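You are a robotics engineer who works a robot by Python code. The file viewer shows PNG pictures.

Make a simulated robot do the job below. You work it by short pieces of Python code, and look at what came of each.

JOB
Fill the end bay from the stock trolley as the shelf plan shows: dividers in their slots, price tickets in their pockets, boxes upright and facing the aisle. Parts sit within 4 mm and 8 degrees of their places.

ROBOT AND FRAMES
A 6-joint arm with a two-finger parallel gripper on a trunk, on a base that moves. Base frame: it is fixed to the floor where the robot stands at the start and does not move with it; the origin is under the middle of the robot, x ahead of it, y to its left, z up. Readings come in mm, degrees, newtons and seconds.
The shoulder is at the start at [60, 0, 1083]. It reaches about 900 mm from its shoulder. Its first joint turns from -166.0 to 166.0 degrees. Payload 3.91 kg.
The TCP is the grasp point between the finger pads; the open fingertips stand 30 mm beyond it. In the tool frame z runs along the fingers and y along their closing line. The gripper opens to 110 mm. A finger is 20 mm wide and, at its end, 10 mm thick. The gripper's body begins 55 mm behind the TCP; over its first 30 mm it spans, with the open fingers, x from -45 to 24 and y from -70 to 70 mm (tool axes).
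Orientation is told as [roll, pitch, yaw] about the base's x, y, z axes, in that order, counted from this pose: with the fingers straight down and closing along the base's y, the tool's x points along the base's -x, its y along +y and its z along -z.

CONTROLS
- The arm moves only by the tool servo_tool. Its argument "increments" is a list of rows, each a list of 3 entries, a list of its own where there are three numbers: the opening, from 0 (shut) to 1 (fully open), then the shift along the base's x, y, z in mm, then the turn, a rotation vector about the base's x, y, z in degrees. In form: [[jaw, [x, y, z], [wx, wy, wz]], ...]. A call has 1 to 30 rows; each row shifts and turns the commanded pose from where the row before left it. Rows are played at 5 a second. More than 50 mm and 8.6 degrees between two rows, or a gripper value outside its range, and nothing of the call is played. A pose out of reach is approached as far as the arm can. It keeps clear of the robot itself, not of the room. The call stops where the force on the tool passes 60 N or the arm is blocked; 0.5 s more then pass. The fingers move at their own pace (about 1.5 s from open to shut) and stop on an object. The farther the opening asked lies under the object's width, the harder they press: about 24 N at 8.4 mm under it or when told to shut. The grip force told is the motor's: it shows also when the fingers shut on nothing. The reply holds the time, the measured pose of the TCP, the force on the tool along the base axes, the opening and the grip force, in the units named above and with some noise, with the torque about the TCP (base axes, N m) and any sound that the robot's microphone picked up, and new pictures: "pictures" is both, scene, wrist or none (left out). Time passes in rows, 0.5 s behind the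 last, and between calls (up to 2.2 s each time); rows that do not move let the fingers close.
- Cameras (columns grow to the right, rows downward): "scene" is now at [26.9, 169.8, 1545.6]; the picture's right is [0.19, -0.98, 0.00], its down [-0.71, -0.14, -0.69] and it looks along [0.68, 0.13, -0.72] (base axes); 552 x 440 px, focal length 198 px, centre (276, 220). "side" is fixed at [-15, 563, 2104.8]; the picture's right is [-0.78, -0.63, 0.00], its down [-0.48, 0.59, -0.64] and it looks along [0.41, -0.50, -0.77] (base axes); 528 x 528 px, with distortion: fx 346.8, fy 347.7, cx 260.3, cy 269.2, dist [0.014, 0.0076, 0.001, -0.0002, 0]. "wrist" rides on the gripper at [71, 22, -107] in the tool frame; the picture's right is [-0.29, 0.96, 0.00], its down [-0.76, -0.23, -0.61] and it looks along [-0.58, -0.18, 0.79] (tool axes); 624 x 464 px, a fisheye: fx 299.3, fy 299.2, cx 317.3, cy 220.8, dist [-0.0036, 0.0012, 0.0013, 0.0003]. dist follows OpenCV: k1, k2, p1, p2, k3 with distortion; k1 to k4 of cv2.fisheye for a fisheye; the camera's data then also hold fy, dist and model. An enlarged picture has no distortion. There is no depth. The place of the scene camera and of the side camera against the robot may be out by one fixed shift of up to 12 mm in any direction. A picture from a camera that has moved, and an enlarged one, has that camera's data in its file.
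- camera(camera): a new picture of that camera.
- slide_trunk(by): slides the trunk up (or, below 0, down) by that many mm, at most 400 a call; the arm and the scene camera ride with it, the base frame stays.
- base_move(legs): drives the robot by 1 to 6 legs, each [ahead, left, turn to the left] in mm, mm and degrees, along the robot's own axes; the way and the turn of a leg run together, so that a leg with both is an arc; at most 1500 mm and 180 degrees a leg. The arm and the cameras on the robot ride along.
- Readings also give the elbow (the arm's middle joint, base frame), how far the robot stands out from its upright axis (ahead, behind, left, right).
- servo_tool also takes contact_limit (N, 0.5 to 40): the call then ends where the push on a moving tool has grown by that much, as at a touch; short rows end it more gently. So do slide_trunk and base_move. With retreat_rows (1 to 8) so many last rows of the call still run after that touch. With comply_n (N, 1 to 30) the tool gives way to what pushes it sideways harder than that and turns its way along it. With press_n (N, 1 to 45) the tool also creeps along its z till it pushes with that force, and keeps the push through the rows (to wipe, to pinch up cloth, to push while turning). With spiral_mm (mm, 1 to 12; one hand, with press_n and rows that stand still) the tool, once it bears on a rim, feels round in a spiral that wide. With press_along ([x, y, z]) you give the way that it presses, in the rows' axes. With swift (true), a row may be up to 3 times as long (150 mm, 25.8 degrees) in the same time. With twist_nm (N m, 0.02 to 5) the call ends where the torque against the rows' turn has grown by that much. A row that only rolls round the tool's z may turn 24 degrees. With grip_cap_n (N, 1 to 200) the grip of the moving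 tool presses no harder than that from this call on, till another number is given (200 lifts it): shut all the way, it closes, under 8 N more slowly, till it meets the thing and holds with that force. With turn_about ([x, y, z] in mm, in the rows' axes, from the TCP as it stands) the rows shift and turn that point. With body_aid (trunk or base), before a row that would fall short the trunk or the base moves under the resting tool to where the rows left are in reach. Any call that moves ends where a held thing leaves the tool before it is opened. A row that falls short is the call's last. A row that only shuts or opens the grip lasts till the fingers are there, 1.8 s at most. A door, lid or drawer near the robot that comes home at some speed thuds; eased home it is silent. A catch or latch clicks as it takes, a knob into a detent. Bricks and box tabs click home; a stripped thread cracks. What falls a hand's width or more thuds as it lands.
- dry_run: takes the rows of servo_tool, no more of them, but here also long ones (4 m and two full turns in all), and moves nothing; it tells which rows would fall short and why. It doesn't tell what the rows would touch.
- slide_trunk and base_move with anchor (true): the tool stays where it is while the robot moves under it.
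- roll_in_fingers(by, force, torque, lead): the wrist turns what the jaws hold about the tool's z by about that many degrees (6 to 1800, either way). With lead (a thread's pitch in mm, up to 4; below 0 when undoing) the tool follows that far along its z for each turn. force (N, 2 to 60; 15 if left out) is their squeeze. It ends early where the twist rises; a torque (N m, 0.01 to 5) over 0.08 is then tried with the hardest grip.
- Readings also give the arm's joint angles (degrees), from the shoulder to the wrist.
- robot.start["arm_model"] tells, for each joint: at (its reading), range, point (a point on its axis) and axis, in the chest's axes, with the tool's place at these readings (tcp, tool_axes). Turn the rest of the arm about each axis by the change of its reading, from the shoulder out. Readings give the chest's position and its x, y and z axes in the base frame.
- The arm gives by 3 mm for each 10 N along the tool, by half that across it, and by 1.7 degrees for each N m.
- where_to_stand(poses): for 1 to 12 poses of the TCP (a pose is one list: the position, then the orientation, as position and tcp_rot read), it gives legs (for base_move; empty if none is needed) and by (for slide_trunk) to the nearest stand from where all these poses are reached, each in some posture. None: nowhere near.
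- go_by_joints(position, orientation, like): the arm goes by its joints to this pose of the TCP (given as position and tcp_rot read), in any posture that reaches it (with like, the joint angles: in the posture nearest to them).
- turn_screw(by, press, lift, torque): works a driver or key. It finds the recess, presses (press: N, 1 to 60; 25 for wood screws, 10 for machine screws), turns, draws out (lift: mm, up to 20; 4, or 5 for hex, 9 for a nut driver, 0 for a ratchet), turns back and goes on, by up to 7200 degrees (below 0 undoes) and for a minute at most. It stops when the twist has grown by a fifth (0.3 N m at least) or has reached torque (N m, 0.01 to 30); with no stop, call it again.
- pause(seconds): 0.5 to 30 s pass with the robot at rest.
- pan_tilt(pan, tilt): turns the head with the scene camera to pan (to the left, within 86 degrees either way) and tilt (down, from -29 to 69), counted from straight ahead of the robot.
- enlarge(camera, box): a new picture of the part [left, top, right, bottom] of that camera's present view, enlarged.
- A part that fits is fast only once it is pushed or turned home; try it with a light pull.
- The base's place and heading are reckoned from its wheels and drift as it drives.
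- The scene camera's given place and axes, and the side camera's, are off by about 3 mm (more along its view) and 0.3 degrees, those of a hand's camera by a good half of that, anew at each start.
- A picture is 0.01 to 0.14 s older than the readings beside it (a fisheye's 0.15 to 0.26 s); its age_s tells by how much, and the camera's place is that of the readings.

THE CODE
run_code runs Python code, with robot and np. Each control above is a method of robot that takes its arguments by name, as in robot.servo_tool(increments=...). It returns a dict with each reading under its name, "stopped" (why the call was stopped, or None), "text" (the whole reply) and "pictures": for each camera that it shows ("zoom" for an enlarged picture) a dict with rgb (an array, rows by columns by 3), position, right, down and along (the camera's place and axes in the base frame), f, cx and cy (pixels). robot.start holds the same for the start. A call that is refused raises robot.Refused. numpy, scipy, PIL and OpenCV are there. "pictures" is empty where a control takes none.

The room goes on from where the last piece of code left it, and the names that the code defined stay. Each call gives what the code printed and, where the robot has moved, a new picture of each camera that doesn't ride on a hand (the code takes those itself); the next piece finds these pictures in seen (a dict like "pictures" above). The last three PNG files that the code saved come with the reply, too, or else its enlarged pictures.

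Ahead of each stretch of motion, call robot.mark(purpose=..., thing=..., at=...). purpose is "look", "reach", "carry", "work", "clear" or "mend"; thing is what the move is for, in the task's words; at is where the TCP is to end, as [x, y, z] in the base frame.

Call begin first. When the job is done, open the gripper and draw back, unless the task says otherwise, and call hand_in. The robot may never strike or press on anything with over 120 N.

Request:
begin()

```text
The code runs in /workdir/runs/start0.
clock: 0.0
position: [283.2, -198.2, 1218.5]
tcp_rot: [0.0, 0.0, 0.0]
contact_force: [1.0, -0.5, -0.3]
ft_torque: [-0.05, 0.0, 0.01]
grip_width: 109.9
gripper_force: 0.2
joint angles: [41.5, -1.4, 0.0, 89.9, 0.0, 91.5, -41.5]
elbow: [31.7, 24.7, 1447.4]
trunk travel left (down, up): [-523.0, 67.0]
robot x, y, heading: [-1.8, -2.0, 0.3]
stands out: [338.0, 296.0, 296.0, 296.0]
chest position: [0.1, -0.3, 1083.4]
chest axes: [[1.0, 0.0, 0.0], [0.0, 1.0, -0.0002], [0.0, 0.0002, 1.0]]
head pan, tilt: [10.9, 46.4]
at 0 s; pictures: scene, side
```

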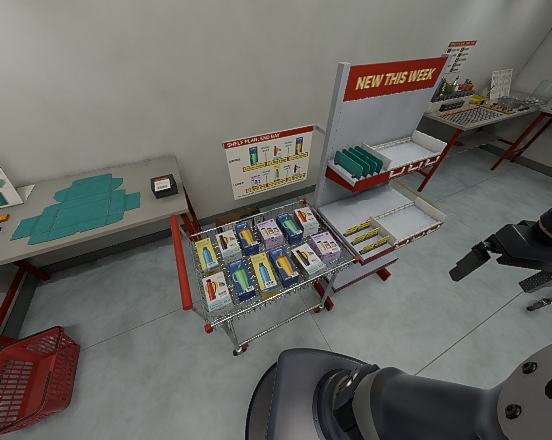

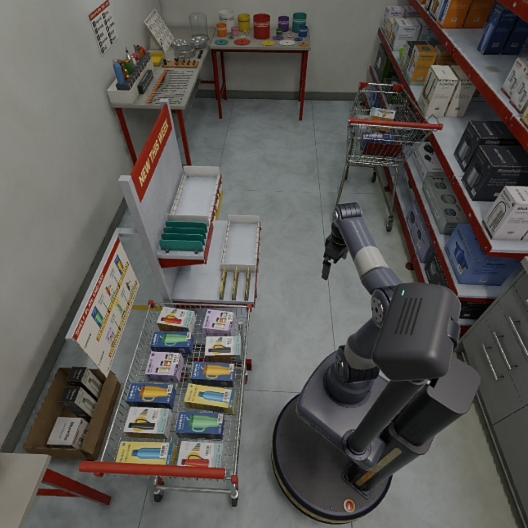

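```python
import numpy as np, cv2
from PIL import Image
print(robot.start.keys())
for k,v in robot.start.items():
    if k!='pictures': print(k, v)
def save(p,name):
    Image.fromarray(p['rgb'] if isinstance(p,dict) else p).save(name)
r=robot.enlarge(camera='scene',box=[215,115,325,210]); print(r['text']); zp=r['pictures']['zoom']; save(zp,'plan.png')
print({k:v for k,v in zp.items() if k!='rgb'}, zp['rgb'].shape)
r=robot.enlarge(camera='scene',box=[185,190,355,325]); save(r['pictures']['zoom'],'trolley.png')
r=robot.enlarge(camera='scene',box=[310,120,460,280]); save(r['pictures']['zoom'],'bay.png')
```

```text
dict_keys(['stopped', 'text', 'clock', 'position', 'tcp_rot', 'contact_force', 'ft_torque', 'grip_width', 'gripper_force', 'joint angles', 'elbow', 'trunk travel left (down, up)', 'robot x, y, heading', 'stands out', 'chest position', 'chest axes', 'head pan, tilt', 'pictures', 'arm_model'])
stopped None
text clock: 0.0
position: [283.2, -198.2, 1218.5]
tcp_rot: [0.0, 0.0, 0.0]
contact_force: [1.0, -0.5, -0.3]
ft_torque: [-0.05, 0.0, 0.01]
grip_width: 109.9
gripper_force: 0.2
joint angles: [41.5, -1.4, 0.0, 89.9, 0.0, 91.5, -41.5]
elbow: [31.7, 24.7, 1447.4]
trunk travel left (down, up): [-523.0, 67.0]
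robot x, y, heading: [-1.8, -2.0, 0.3]
stands out: [338.0, 296.0, 296.0, 296.0]
chest position: [0.1, -0.3, 1083.4]
chest axes: [[1.0, 0.0, 0.0], [0.0, 1.0, -0.0002], [0.0, 0.0002, 1.0]]
head pan, tilt: [10.9, 46.4]
clock 0.0
position [283.2, -198.2, 1218.5]
tcp_rot [0.0, 0.0, 0.0]
contact_force [1.0, -0.5, -0.3]
ft_torque [-0.05, 0.0, 0.01]
grip_width 109.9
gripper_force 0.2
joint angles [41.5, -1.4, 0.0, 89.9, 0.0, 91.5, -41.5]
elbow [31.7, 24.7, 1447.4]
trunk travel left (down, up) [-523.0, 67.0]
robot x, y, heading [-1.8, -2.0, 0.3]
stands out [338.0, 296.0, 296.0, 296.0]
chest position [0.1, -0.3, 1083.4]
chest axes [[1.0, 0.0, 0.0], [0.0, 1.0, -0.0002], [0.0, 0.0002, 1.0]]
head pan, tilt [10.9, 46.4]
arm_model {'at': [41.47, -1.35, 0.0, 89.89, 0.0, 91.46, -41.47], 'range': [[-164.0, 164.0], [-84.0, 118.0], [0.0, 0.0], [2.0, 152.0], [-164.0, 164.0], [-115.0, 115.0], [-172.0, 172.0]], 'point': [[60.0, -0.2, -165.5], [60.0, -0.2, 0.2], [58.1, 1.5, 109.3], [31.1, 25.3, 363.4], [112.2, -46.4, 336.1], [283.3, -197.7, 341.9], [283.3, -197.7, 271.9]], 'axis': [[0.0, 0.0002, -1.0], [0.6623, 0.7493, 0.0002], [0.0, 0.0, 0.0], [0.6623, 0.7493, 0.0002], [0.749, -0.6621, 0.0255], [0.6623, 0.7493, 0.0001], [0.0, 0.0001, -1.0]], 'slides': [False, False, False, False, False, False, False], 'tcp': [283.3, -197.7, 136.9], 'tool_axes': [[-1.0, 0.0001, 0.0], [0.0001, 1.0, 0.0001], [0.0, 0.0001, -1.0]]}
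4.63 times; it has an f, cx and cy of its own
{'position': array([  26.9,  169.8, 1545.6]), 'right': array([ 1.886e-01, -9.820e-01,  2.000e-04]), 'down': array([-0.7109, -0.1367, -0.6899]), 'along': array([ 0.6775,  0.13  , -0.7239]), 'f': 916.6, 'cx': 303.8, 'cy': 486.3, 'age_s': 0.049} (440, 552, 3)
at 0 s; pictures: plan.png, trolley.png, bay.png
```

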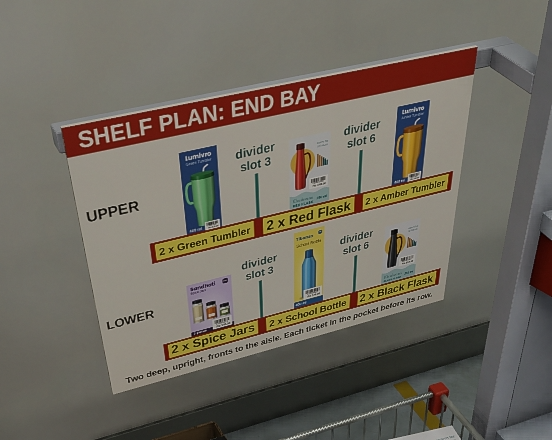

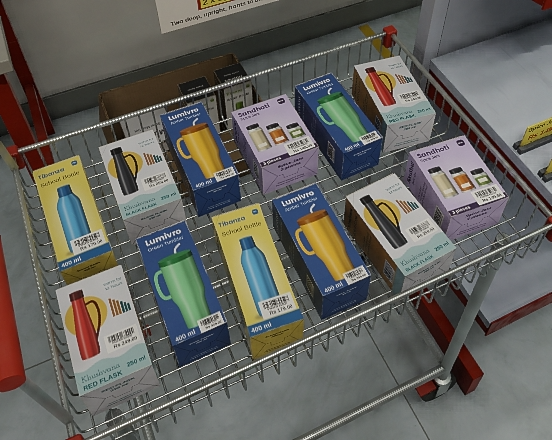

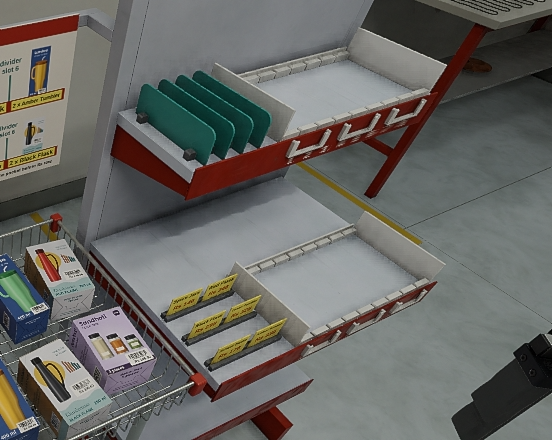

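```python
Z={}
def zoom(cam,box,name):
    r=robot.enlarge(camera=cam,box=box); p=r['pictures']['zoom']; save(p,name+'.png'); Z[name]=p; return p
zoom('scene',[380,125,455,185],'s_up')
zoom('scene',[375,190,455,255],'s_low')
zoom('scene',[335,212,400,262],'s_tick')
```

```text
at 0 s; pictures: s_up.png, s_low.png, s_tick.png
```

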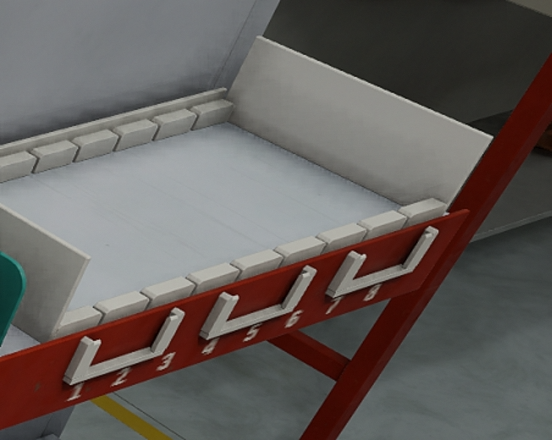

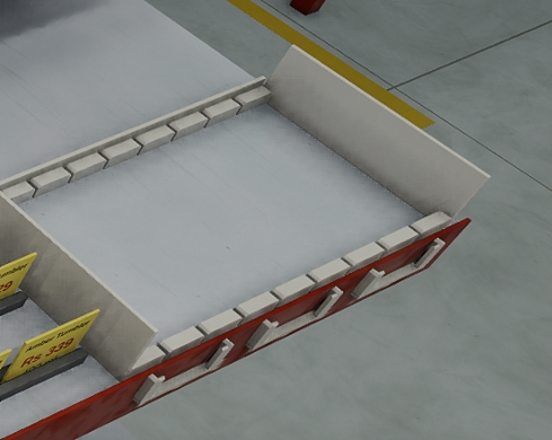

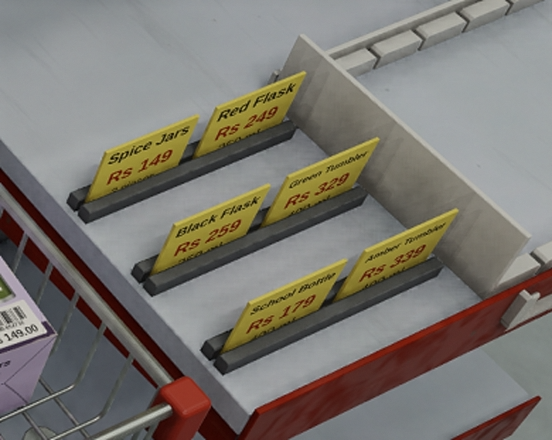

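```python
zoom('side',[145,160,245,275],'d_up')
zoom('side',[185,205,285,315],'d_low')
zoom('side',[95,295,275,485],'d_troll')
for k in ['d_up','d_low','d_troll']: print({a:b for a,b in Z[k].items() if a!='rgb'}, Z[k]['rgb'].shape)
```

```text
{'position': array([ -15. ,  563. , 2104.8]), 'right': array([-0.7766, -0.63  ,  0.    ]), 'down': array([-0.4822,  0.5944, -0.6435]), 'along': array([ 0.4055, -0.4998, -0.7654]), 'f': 1597.3, 'cx': 564.1, 'cy': 501.3, 'age_s': 0.049} (528, 528, 3)
{'position': array([ -15. ,  563. , 2104.8]), 'right': array([-0.7766, -0.63  ,  0.    ]), 'down': array([-0.4822,  0.5944, -0.6435]), 'along': array([ 0.4055, -0.4998, -0.7654]), 'f': 1669.6, 'cx': 385.6, 'cy': 308.0, 'age_s': 0.049} (528, 528, 3)
{'position': array([ -15. ,  563. , 2104.8]), 'right': array([-0.7766, -0.63  ,  0.    ]), 'down': array([-0.4822,  0.5944, -0.6435]), 'along': array([ 0.4055, -0.4998, -0.7654]), 'f': 974.5, 'cx': 474.6, 'cy': -71.9, 'age_s': 0.049} (528, 528, 3)
at 0 s; pictures: d_up.png, d_low.png, d_troll.png
```

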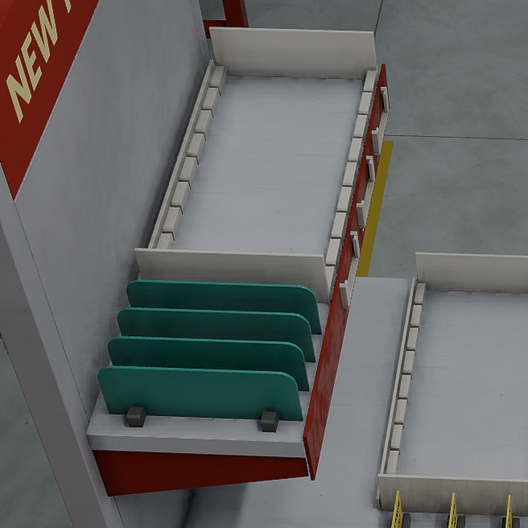

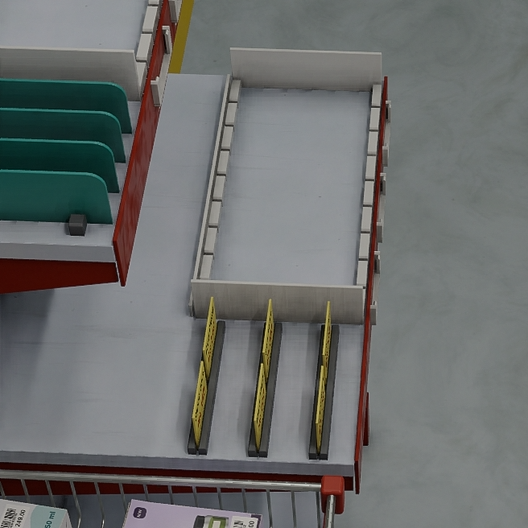

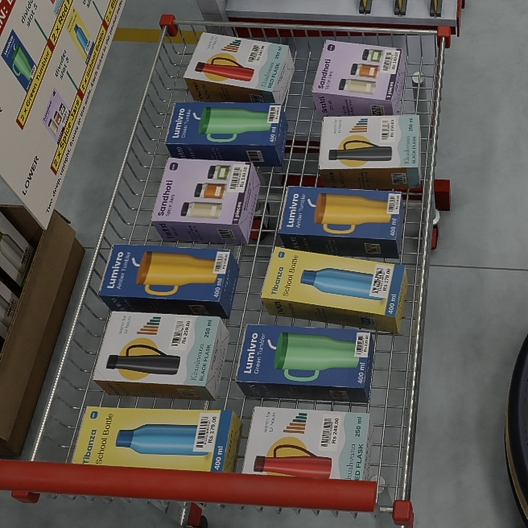

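```python
def ray(p,uv):
    u,v=uv
    if p.get('model')=='fisheye' or (p.get('model') and 'fish' in str(p.get('model'))):
        K=np.array([[p['f'],0,p['cx']],[0,p.get('fy',p['f']),p['cy']],[0,0,1.]])
        x=(u-p['cx'])/p['f']; y=(v-p['cy'])/p.get('fy',p['f'])
        td=np.hypot(x,y); k=p['dist']; t=td
        for _ in range(10):
            t=td/(1+k[0]*t**2+k[1]*t**4+k[2]*t**6+k[3]*t**8)
        s=np.sin(t)/td if td>1e-9 else 1
        d=np.array([x*s,y*s,np.cos(t)])
    elif p.get('dist') is not None:
        K=np.array([[p['f'],0,p['cx']],[0,p.get('fy',p['f']),p['cy']],[0,0,1.]])
        q=cv2.undistortPoints(np.array([[[u,v]]],float),K,np.array(p['dist'],float))[0,0]
        d=np.array([q[0],q[1],1.])
    else:
        d=np.array([(u-p['cx'])/p['f'],(v-p['cy'])/p.get('fy',p['f']),1.])
    R=np.array([p['right'],p['down'],p['along']],float)
    w=R.T@d
    return np.array(p['position'],float), w/np.linalg.norm(w)
def proj(p,P):
    P=np.atleast_2d(np.array(P,float))
    R=np.array([p['right'],p['down'],p['along']],float)
    c=(P-np.array(p['position'],float))@R.T
    fy=p.get('fy',p['f'])
    if p.get('model') and 'fish' in str(p.get('model')):
        rr=np.hypot(c[:,0],c[:,1]); t=np.arctan2(rr,c[:,2]); k=p['dist']
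        td=t*(1+k[0]*t**2+k[1]*t**4+k[2]*t**6+k[3]*t**8)
        s=td/np.maximum(rr,1e-9)
        return np.c_[p['cx']+p['f']*c[:,0]*s,p['cy']+fy*c[:,1]*s]
    x=c[:,0]/c[:,2]; y=c[:,1]/c[:,2]
    if p.get('dist') is not None:
        k1,k2,p1,p2,k3=p['dist']; r2=x*x+y*y; g=1+k1*r2+k2*r2**2+k3*r2**3
        x,y=x*g+2*p1*x*y+p2*(r2+2*x*x), y*g+p1*(r2+2*y*y)+2*p2*x*y
    return np.c_[p['cx']+p['f']*x,p['cy']+fy*y]
def tri(*obs):
    A=np.zeros((3,3)); b=np.zeros(3); rs=[]
    for p,uv in obs:
        o,d=ray(p,uv); M=np.eye(3)-np.outer(d,d); A+=M; b+=M@o; rs.append((o,M))
    X=np.linalg.solve(A,b)
    return X, [round(float(np.linalg.norm(M@(X-o))),1) for o,M in rs]
def onz(p,uv,z):
    o,d=ray(p,uv); return o+d*(z-o[2])/d[2]
np.set_printoptions(precision=1,suppress=True,linewidth=160)
print('up right wall back top',tri((Z['s_up'],(260,37)),(Z['d_up'],(211,28))))
print('up right wall front top',tri((Z['s_up'],(493,137)),(Z['d_up'],(374,32))))
print('up left wall front top',tri((Z['s_up'],(90,258)),(Z['d_up'],(324,256))))
print('up red right top',tri((Z['s_up'],(468,210)),(Z['d_up'],(385,65))))
print('low right wall back top',tri((Z['s_low'],(294,45)),(Z['d_low'],(231,48))))
print('low right wall front top',tri((Z['s_low'],(490,177)),(Z['d_low'],(381,53))))
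print('low left wall front top',tri((Z['s_low'],(157,333)),(Z['d_low'],(363,286))))
print('low left wall back top',tri((Z['s_tick'],(301,35)),(Z['d_low'],(192,280))))
print('low red right top',tri((Z['s_low'],(470,219)),(Z['d_low'],(386,77))))
print('low floor back right',tri((Z['s_low'],(268,104)),(Z['d_low'],(240,88))))
print('up floor back right',tri((Z['s_up'],(229,122)),(Z['d_up'],(226,76))))
print('ticket red top right',tri((Z['s_tick'],(306,71)),(Z['d_low'],(212,297))))
print('ticket amber top right',tri((Z['s_tick'],(459,209)),(Z['d_low'],(328,302))))
r=robot.camera(camera='wrist'); pw=r['pictures']['wrist']; save(pw,'w.png'); print({a:b for a,b in pw.items() if a!='rgb'})
print({a:b for a,b in robot.start['pictures']['side'].items() if a!='rgb'})
```

```text
up right wall back top (array([1227.1, -360.7, 1112.4]), [2.2, 2.2])
up right wall front top (array([1085.5, -465.6, 1112.2]), [2.8, 2.8])
up left wall front top (array([ 871. , -172.8, 1113.2]), [2.1, 2.1])
up red right top (array([1090.1, -481.3, 1060.2]), [2.7, 2.7])
low right wall back top (array([1064.3, -477.4,  803.8]), [3.2, 3.2])
low right wall front top (array([ 926.9, -585.9,  798.3]), [3.3, 3.3])
low left wall front top (array([ 710.1, -291.2,  802.5]), [3.8, 3.8])
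low left wall back top (array([ 848.9, -183.9,  807.4]), [3.5, 3.5])
low red right top (array([ 930.9, -600.5,  748.5]), [3.0, 3.0])
low floor back right (array([1062.1, -485.2,  738.1]), [1.8, 1.8])
up floor back right (array([1223.1, -366.1, 1050.8]), [1.4, 1.4])
ticket red top right (array([ 820.4, -183.5,  803.5]), [2.4, 2.4])
ticket amber top right (array([ 726. , -255.5,  800.3]), [2.1, 2.1])
{'position': array([ 213.4, -174.7, 1326.5]), 'right': array([ 0.3,  1. , -0. ]), 'down': array([ 0.8, -0.2,  0.6]), 'along': array([ 0.6, -0.2, -0.8]), 'f': 299.3, 'cx': 317.3, 'cy': 220.8, 'fy': 299.2, 'dist': array([-0.,  0.,  0.,  0.]), 'model': 'fisheye', 'age_s': 0.169}
{'position': array([ -15. ,  563. , 2104.8]), 'right': array([-0.8, -0.6,  0. ]), 'down': array([-0.5,  0.6, -0.6]), 'along': array([ 0.4, -0.5, -0.8]), 'f': 346.8, 'cx': 260.3, 'cy': 269.2, 'fy': 347.7, 'dist': array([ 0.,  0.,  0., -0.,  0.]), 'model': 'radial', 'age_s': 0.049}
at 0 s; pictures: w.png
```

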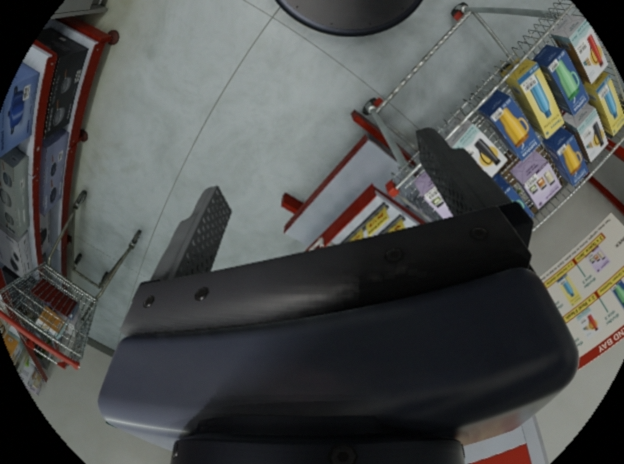

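```python
import datetime
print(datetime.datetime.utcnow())
from PIL import ImageDraw
from scipy.spatial.transform import Rotation as Rot
TH=np.radians(36.2)
def Rz(a): c,s=np.cos(a),np.sin(a); return np.array([[c,-s,0],[s,c,0],[0,0,1.]])
RS=Rz(TH)
def S2B(P): return np.array(P,float)@RS.T
def B2S(P): return np.array(P,float)@RS
def mosaic(cam,box,mag=6):
    "list of 6x zooms covering box"
    W,H={'scene':(552,440),'side':(528,528),'wrist':(624,464)}[cam]
    w,h=W/mag,H/mag
    nx=int(np.ceil((box[2]-box[0])/(w*0.92))); ny=int(np.ceil((box[3]-box[1])/(h*0.92)))
    out=[]
    for i in range(nx):
        for j in range(ny):
            cx=box[0]+(i+.5)*(box[2]-box[0])/nx; cy=box[1]+(j+.5)*(box[3]-box[1])/ny
            cx=min(max(cx,w/2),W-w/2); cy=min(max(cy,h/2),H-h/2)
            b=[int(round(cx-w/2)),int(round(cy-h/2)),int(round(cx+w/2)),int(round(cy+h/2))]
            b=[max(b[0],0),max(b[1],0),min(b[2],W),min(b[3],H)]
            out.append(robot.enlarge(camera=cam,box=b)['pictures']['zoom'])
    return out
def sample(pics,P):
    "P: HxWx3 base points"
    H,W=P.shape[:2]; out=np.zeros((H,W,3),np.uint8); best=np.full((H,W),0.)
    for p in pics:
        uv=proj(p,P.reshape(-1,3)).reshape(H,W,2).astype(np.float32)
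        h,w=p['rgb'].shape[:2]
        m=np.minimum(np.minimum(uv[...,0],w-1-uv[...,0]),np.minimum(uv[...,1],h-1-uv[...,1]))
        m=np.where(((P-p['position'])@np.array(p['along']))>0,m,-1)
        im=cv2.remap(p['rgb'],uv[...,0],uv[...,1],cv2.INTER_CUBIC)
        k=m>best; out[k]=im[k]; best[k]=m[k]
    return out
def topview(pics,z,xr,yr,res=1.0,grid=50,conv=None):
    conv=conv or S2B
    xs=np.arange(xr[1],xr[0],-res); ys=np.arange(yr[1],yr[0],-res)
    X,Y=np.meshgrid(xs,ys,indexing='ij'); P=conv(np.stack([X,Y,np.full_like(X,z,dtype=float)],-1))
    im=Image.fromarray(sample(pics,P)); d=ImageDraw.Draw(im)
    if grid:
        for x in np.arange(np.ceil(xr[0]/grid)*grid,xr[1],grid):
            v=(xr[1]-x)/res; d.line([(0,v),(8,v)],fill=(255,0,255)); d.text((10,v-5),str(int(x)),fill=(255,0,255))
        for y in np.arange(np.ceil(yr[0]/grid)*grid,yr[1],grid):
            u=(yr[1]-y)/res; d.line([(u,0),(u,8)],fill=(255,0,255)); d.text((u-10,10),str(int(y)),fill=(255,0,255))
    return np.array(im)
M0={}
M0['sc_tr']=mosaic('scene',[185,195,355,320]); M0['sd_tr']=mosaic('side',[100,300,262,480])
M0['sc_bay']=mosaic('scene',[315,125,455,270]); M0['sd_bay']=mosaic('side',[150,160,270,310])
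print([len(v) for v in M0.values()])
print(B2S(tri((Z['d_troll'],(100,244)),(seen['scene'] if 'seen' in globals() and 'scene' in seen else robot.start['pictures']['scene'],(234.5,224.5)))[0]))
a=topview(M0['sc_tr'],800,(330,880),(-450,400),res=0.8); b=topview(M0['sd_tr'],800,(330,880),(-450,400),res=0.8)
save(a,'a.png'); save(b,'b.png'); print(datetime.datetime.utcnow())
```

```text
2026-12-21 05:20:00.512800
[6, 9, 6, 4]
[836.2  -3.2 816.5]
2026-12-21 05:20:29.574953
at 0 s; pictures: a.png, b.png
```

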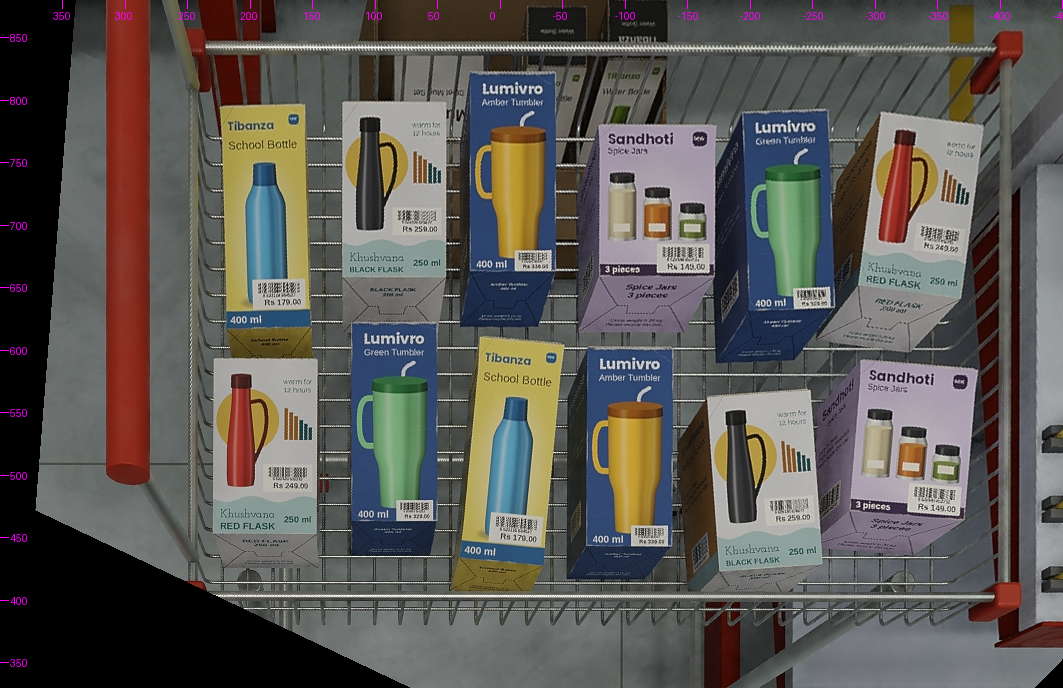

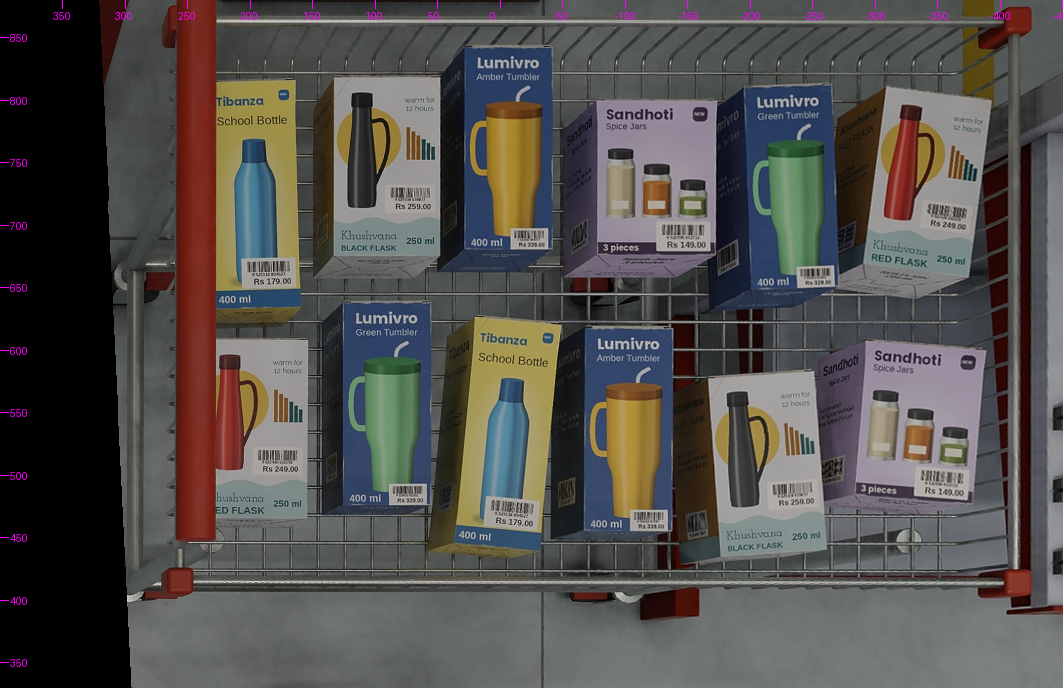

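```python
def frontview(pics,x,yr,zr,res=0.5,grid=20,conv=None):
    conv=conv or S2B
    zs=np.arange(zr[1],zr[0],-res); ys=np.arange(yr[1],yr[0],-res)
    Zg,Y=np.meshgrid(zs,ys,indexing='ij'); P=conv(np.stack([np.full_like(Y,x,dtype=float),Y,Zg],-1))
    im=Image.fromarray(sample(pics,P)); d=ImageDraw.Draw(im)
    if grid:
        for z in np.arange(np.ceil(zr[0]/grid)*grid,zr[1],grid):
            v=(zr[1]-z)/res; d.line([(0,v),(8,v)],fill=(255,0,255)); d.text((10,v-5),str(int(z)),fill=(255,0,255))
        for y in np.arange(np.ceil(yr[0]/grid)*grid,yr[1],grid):
            u=(yr[1]-y)/res; d.line([(u,0),(u,8)],fill=(255,0,255)); d.text((u-10,10),str(int(y)),fill=(255,0,255))
    return np.array(im)
def sideview(pics,y,xr,zr,res=0.5,grid=20,conv=None):
    conv=conv or S2B
    zs=np.arange(zr[1],zr[0],-res); xs=np.arange(xr[1],xr[0],-res)
    Zg,X=np.meshgrid(zs,xs,indexing='ij'); P=conv(np.stack([X,np.full_like(X,y,dtype=float),Zg],-1))
    im=Image.fromarray(sample(pics,P)); d=ImageDraw.Draw(im)
    if grid:
        for z in np.arange(np.ceil(zr[0]/grid)*grid,zr[1],grid):
            v=(zr[1]-z)/res; d.line([(0,v),(8,v)],fill=(255,0,255)); d.text((10,v-5),str(int(z)),fill=(255,0,255))
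        for x in np.arange(np.ceil(xr[0]/grid)*grid,xr[1],grid):
            u=(xr[1]-x)/res; d.line([(u,0),(u,8)],fill=(255,0,255)); d.text((u-10,10),str(int(x)),fill=(255,0,255))
    return np.array(im)
a=np.vstack([topview(M0['sc_bay'],1060,(560,830),(-1060,-380),res=0.7),topview(M0['sd_bay'],1060,(560,830),(-1060,-380),res=0.7)]); save(a,'a.png')
b=np.vstack([topview(M0['sc_bay'],750,(360,630),(-1060,-380),res=0.7),topview(M0['sd_bay'],750,(360,630),(-1060,-380),res=0.7)]); save(b,'b.png')
c=np.vstack([frontview(M0['sc_bay'],590,(-1040,-620),(970,1130),res=0.4),frontview(M0['sc_bay'],390,(-1040,-620),(660,820),res=0.4)]); save(c,'c.png')
M0['wr']=mosaic('wrist',[380,0,624,300],mag=4)
```

```text
at 0 s; pictures: a.png, b.png, c.png
```

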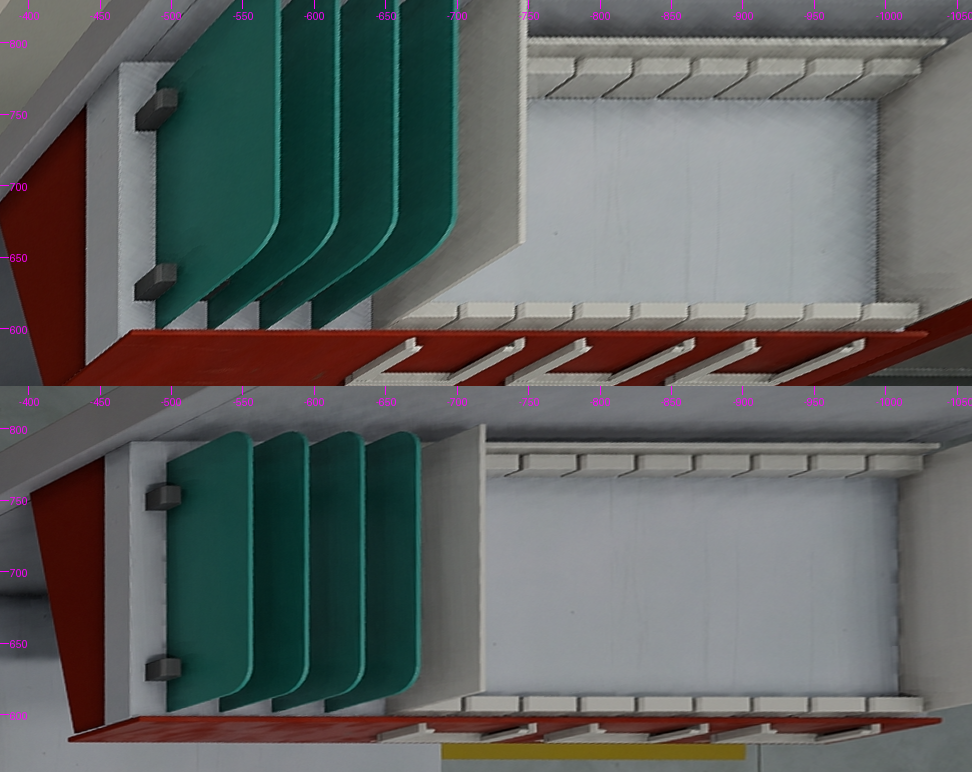

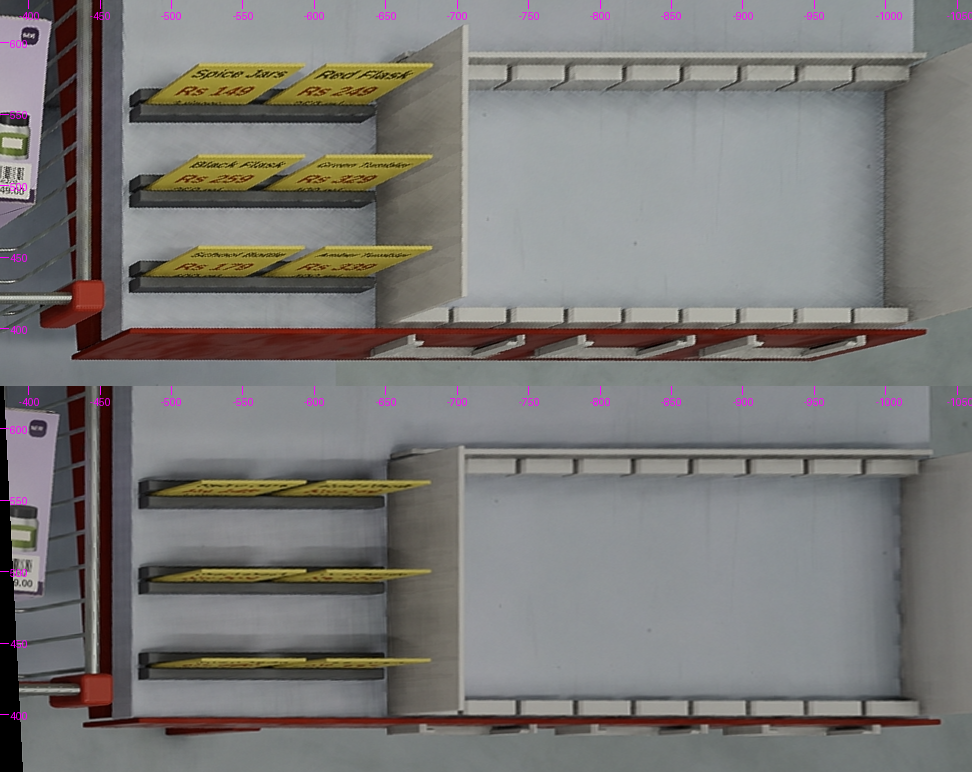

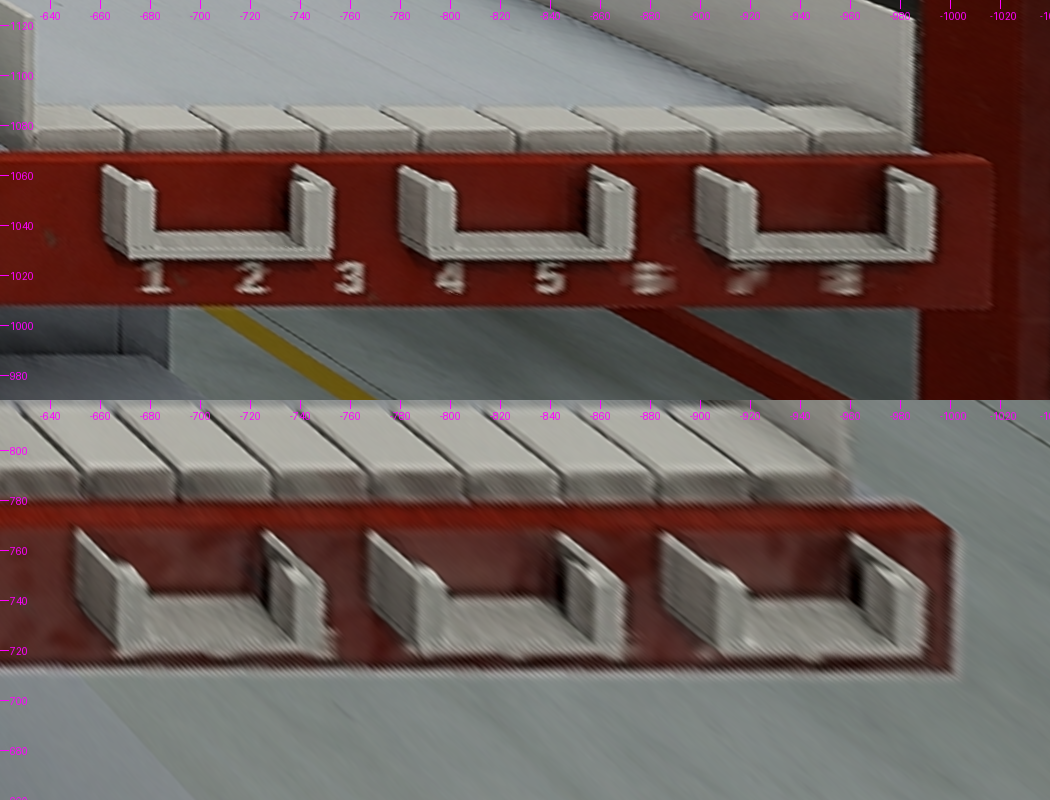

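```python
zoom('scene',[150,200,410,400],'z1')
zoom('side',[305,190,385,290],'z2')
zoom('scene',[430,190,552,320],'z3')
```

```text
at 0 s; pictures: z1.png, z2.png, z3.png
```

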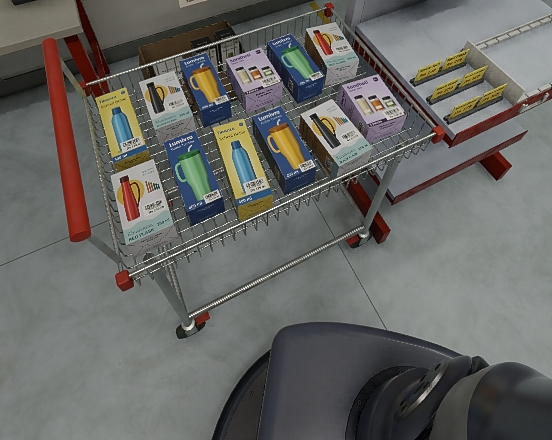

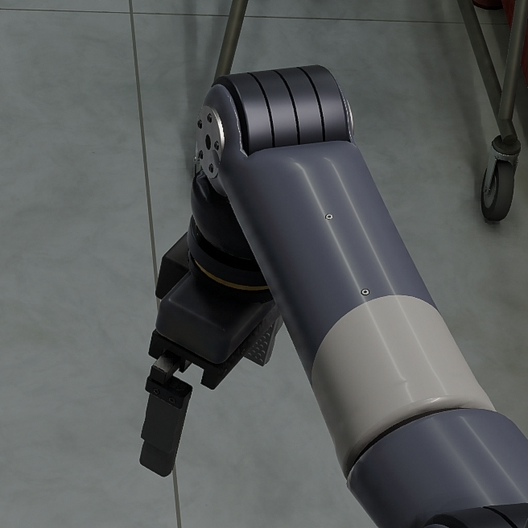

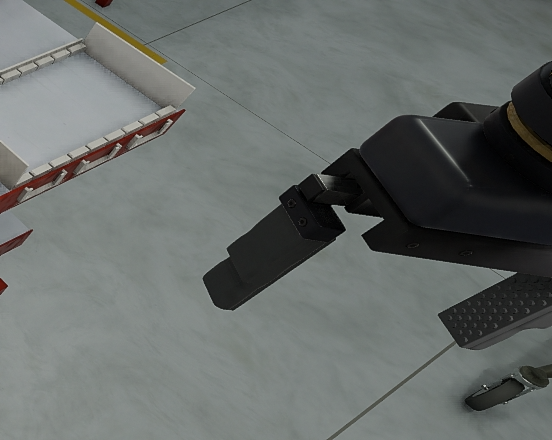

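```python
zoom('side',[50,220,330,520],'z4')
zoom('side',[260,180,528,528],'z5')
zoom('scene',[150,100,350,260],'z6')
```

```text
at 0 s; pictures: z4.png, z5.png, z6.png
```

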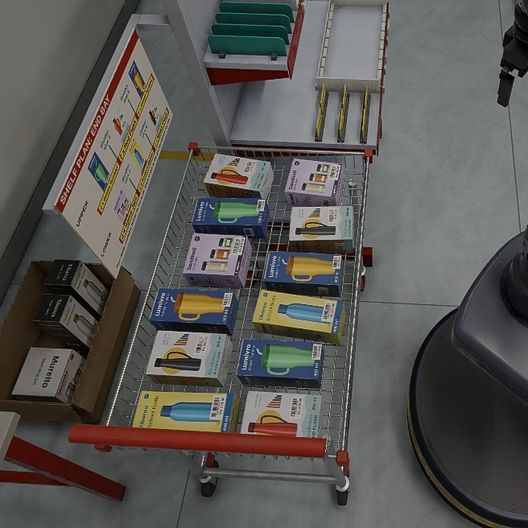

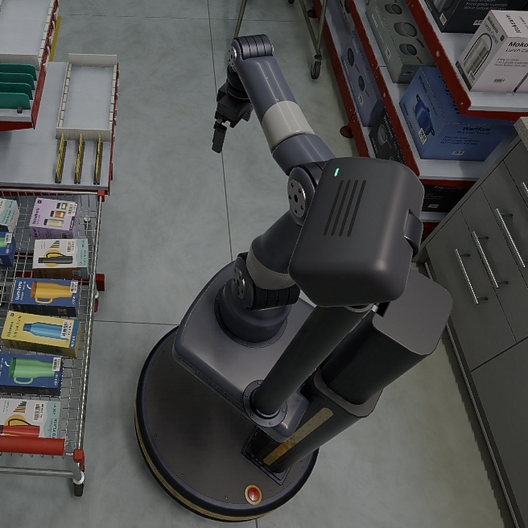

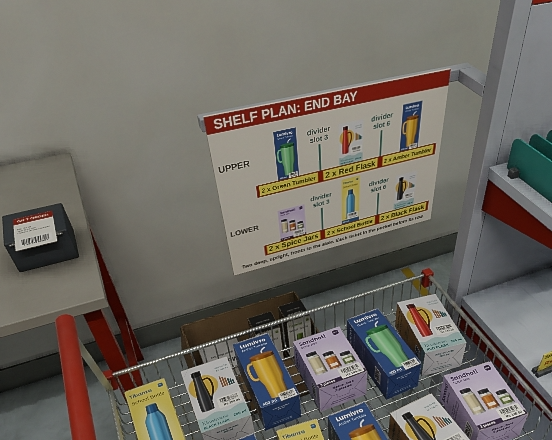

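```python
def T(name,*obs):
    X,e=tri(*obs); print(name,B2S(X),e); return B2S(X)
T('handle near end',(Z['z1'],(80,233)),(Z['z4'],(325,447)))
T('handle far end',(Z['z1'],(49,43)),(Z['z4'],(70,434)))
T('corner front left',(Z['z1'],(122,277)),(Z['z4'],(343,456)))
T('corner front right',(Z['z1'],(438,131)),(Z['z4'],(371,152)))
T('corner back right',(Z['z1'],(328,7)),(Z['z4'],(193,146)))
T('sign top left',(Z['z6'],(203,115)),(Z['z4'],(57,208)))
T('sign top right',(Z['z6'],(451,69)),(Z['z4'],(135,30)))
T('sign bot left',(Z['z6'],(234,275)),(Z['z4'],(115,279)))
T('sign bot right',(Z['z6'],(427,209)),(Z['z4'],(173,116)))
T('wheel fl',(Z['z1'],(185,330)),(Z['z4'],(341,497)))
print('foot left', B2S(onz(Z['z1'],(378,244),0)), B2S(onz(Z['z4'],(373,262),40)),B2S(onz(Z['z4'],(373,247),40)))
print('foot right', B2S(onz(Z['z1'],(499,181),0)),B2S(onz(Z['z1'],(511,166),0)))
print('low deck', [B2S(onz(Z['z1'],(526,144),z)) for z in (100,150,200,250)])
print('cabinet foot',B2S(onz(Z['z5'],(466,385),0)),B2S(onz(Z['z5'],(500,470),0)), 'cab top',B2S(onz(Z['z5'],(517,150),900)))
print('gondola', [B2S(onz(Z['z5'],(345,133),z)) for z in (0,)], [B2S(onz(Z['z5'],(413,172),z)) for z in (300,450,600)],[B2S(onz(Z['z5'],(470,112),z)) for z in (800,900,1000)])
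def toolR(rot): # tcp_rot -> matrix whose columns are tool axes in base
    return Rot.from_euler('xyz',rot,degrees=True).as_matrix()@np.diag([-1.,1,-1])
st=robot.start
def overlay(p,segs,col=(0,255,0),pts=None,scale=1):
    im=Image.fromarray(p['rgb'] if 'rgb' in p else p)
    if scale!=1: im=im.resize((im.width*scale,im.height*scale),Image.BICUBIC)
    d=ImageDraw.Draw(im)
    for a,b in segs:
        q=(proj(p,np.linspace(a,b,12))+.5)*scale-.5
        d.line([tuple(x) for x in q],fill=col)
    if pts is not None:
        for x in (proj(p,pts)+.5)*scale-.5: d.ellipse([x[0]-2,x[1]-2,x[0]+2,x[1]+2],outline=(255,0,255))
    return np.array(im)
def boxsegs(lo,hi,R=np.eye(3),t=np.zeros(3)):
    c=np.array([[x,y,z] for x in (lo[0],hi[0]) for y in (lo[1],hi[1]) for z in (lo[2],hi[2])],float)@R.T+t
    return [(c[i],c[j]) for i in range(8) for j in range(i+1,8) if bin(i^j).count('1')==1]
def gripsegs(pos,rot,w,body=True):
    R=toolR(rot); t=np.array(pos,float)
    s=boxsegs([-10,w/2,-45],[10,w/2+10,30],R,t)+boxsegs([-10,-w/2-10,-45],[10,-w/2,30],R,t)
    if body: s+=boxsegs([-45,-70,-85],[24,70,-55],R,t)
    return s
gs=gripsegs(st['position'],st['tcp_rot'],110)
save(overlay(Z['z2'],gs,scale=2),'a.png'); save(overlay(Z['z3'],gs,scale=2),'b.png'); save(overlay(pw,gs,scale=2),'c.png')
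```

```text
handle near end [435.  265.3 939.4] [0.6, 0.6]
handle far end [868.  267.3 927. ] [1.6, 1.6]
corner front left [415.4 251.  776.3] [0.2, 0.2]
corner front right [ 408.3 -416.5  790.8] [5.4, 5.4]
corner back right [ 876.6 -431.   764.7] [4.4, 4.4]
sign top left [ 891.6  -14.9 1195.9] [1.4, 1.4]
sign top right [ 896.4 -435.7 1190.1] [0.0, 0.0]
sign bot left [898.9 -17.5 893.8] [1.2, 1.2]
sign bot right [ 875.5 -406.3  936.3] [1.8, 1.8]
wheel fl [464.1 233.8  50.3] [1.4, 1.4]
foot left [ 432.1 -457.5    0. ] [ 419.6 -464.9   40. ] [ 423.4 -521.5   40. ]
foot right [  425.  -1026.5    -0. ] [  452.  -1119.8     0. ]
low deck [array([  474.7, -1167.1,   100. ]), array([  462.5, -1122.5,   150. ]), array([  450.3, -1078. ,   200. ]), array([  438.1, -1033.4,   250. ])]
cabinet foot [-941.  -165.5    0. ] [-955.9  103.9    0. ] cab top [-785.5 -554.7  900. ]
gondola [array([ -768.2, -1386.2,     0. ])] [array([-849.6, -919.3,  300. ]), array([-752.4, -804.4,  450. ]), array([-655.2, -689.5,  600. ])] [array([-790.8, -797. ,  800. ]), array([-705.7, -700.4,  900. ]), array([-620.5, -603.8, 1000. ])]
at 0 s; pictures: a.png, b.png, c.png
```

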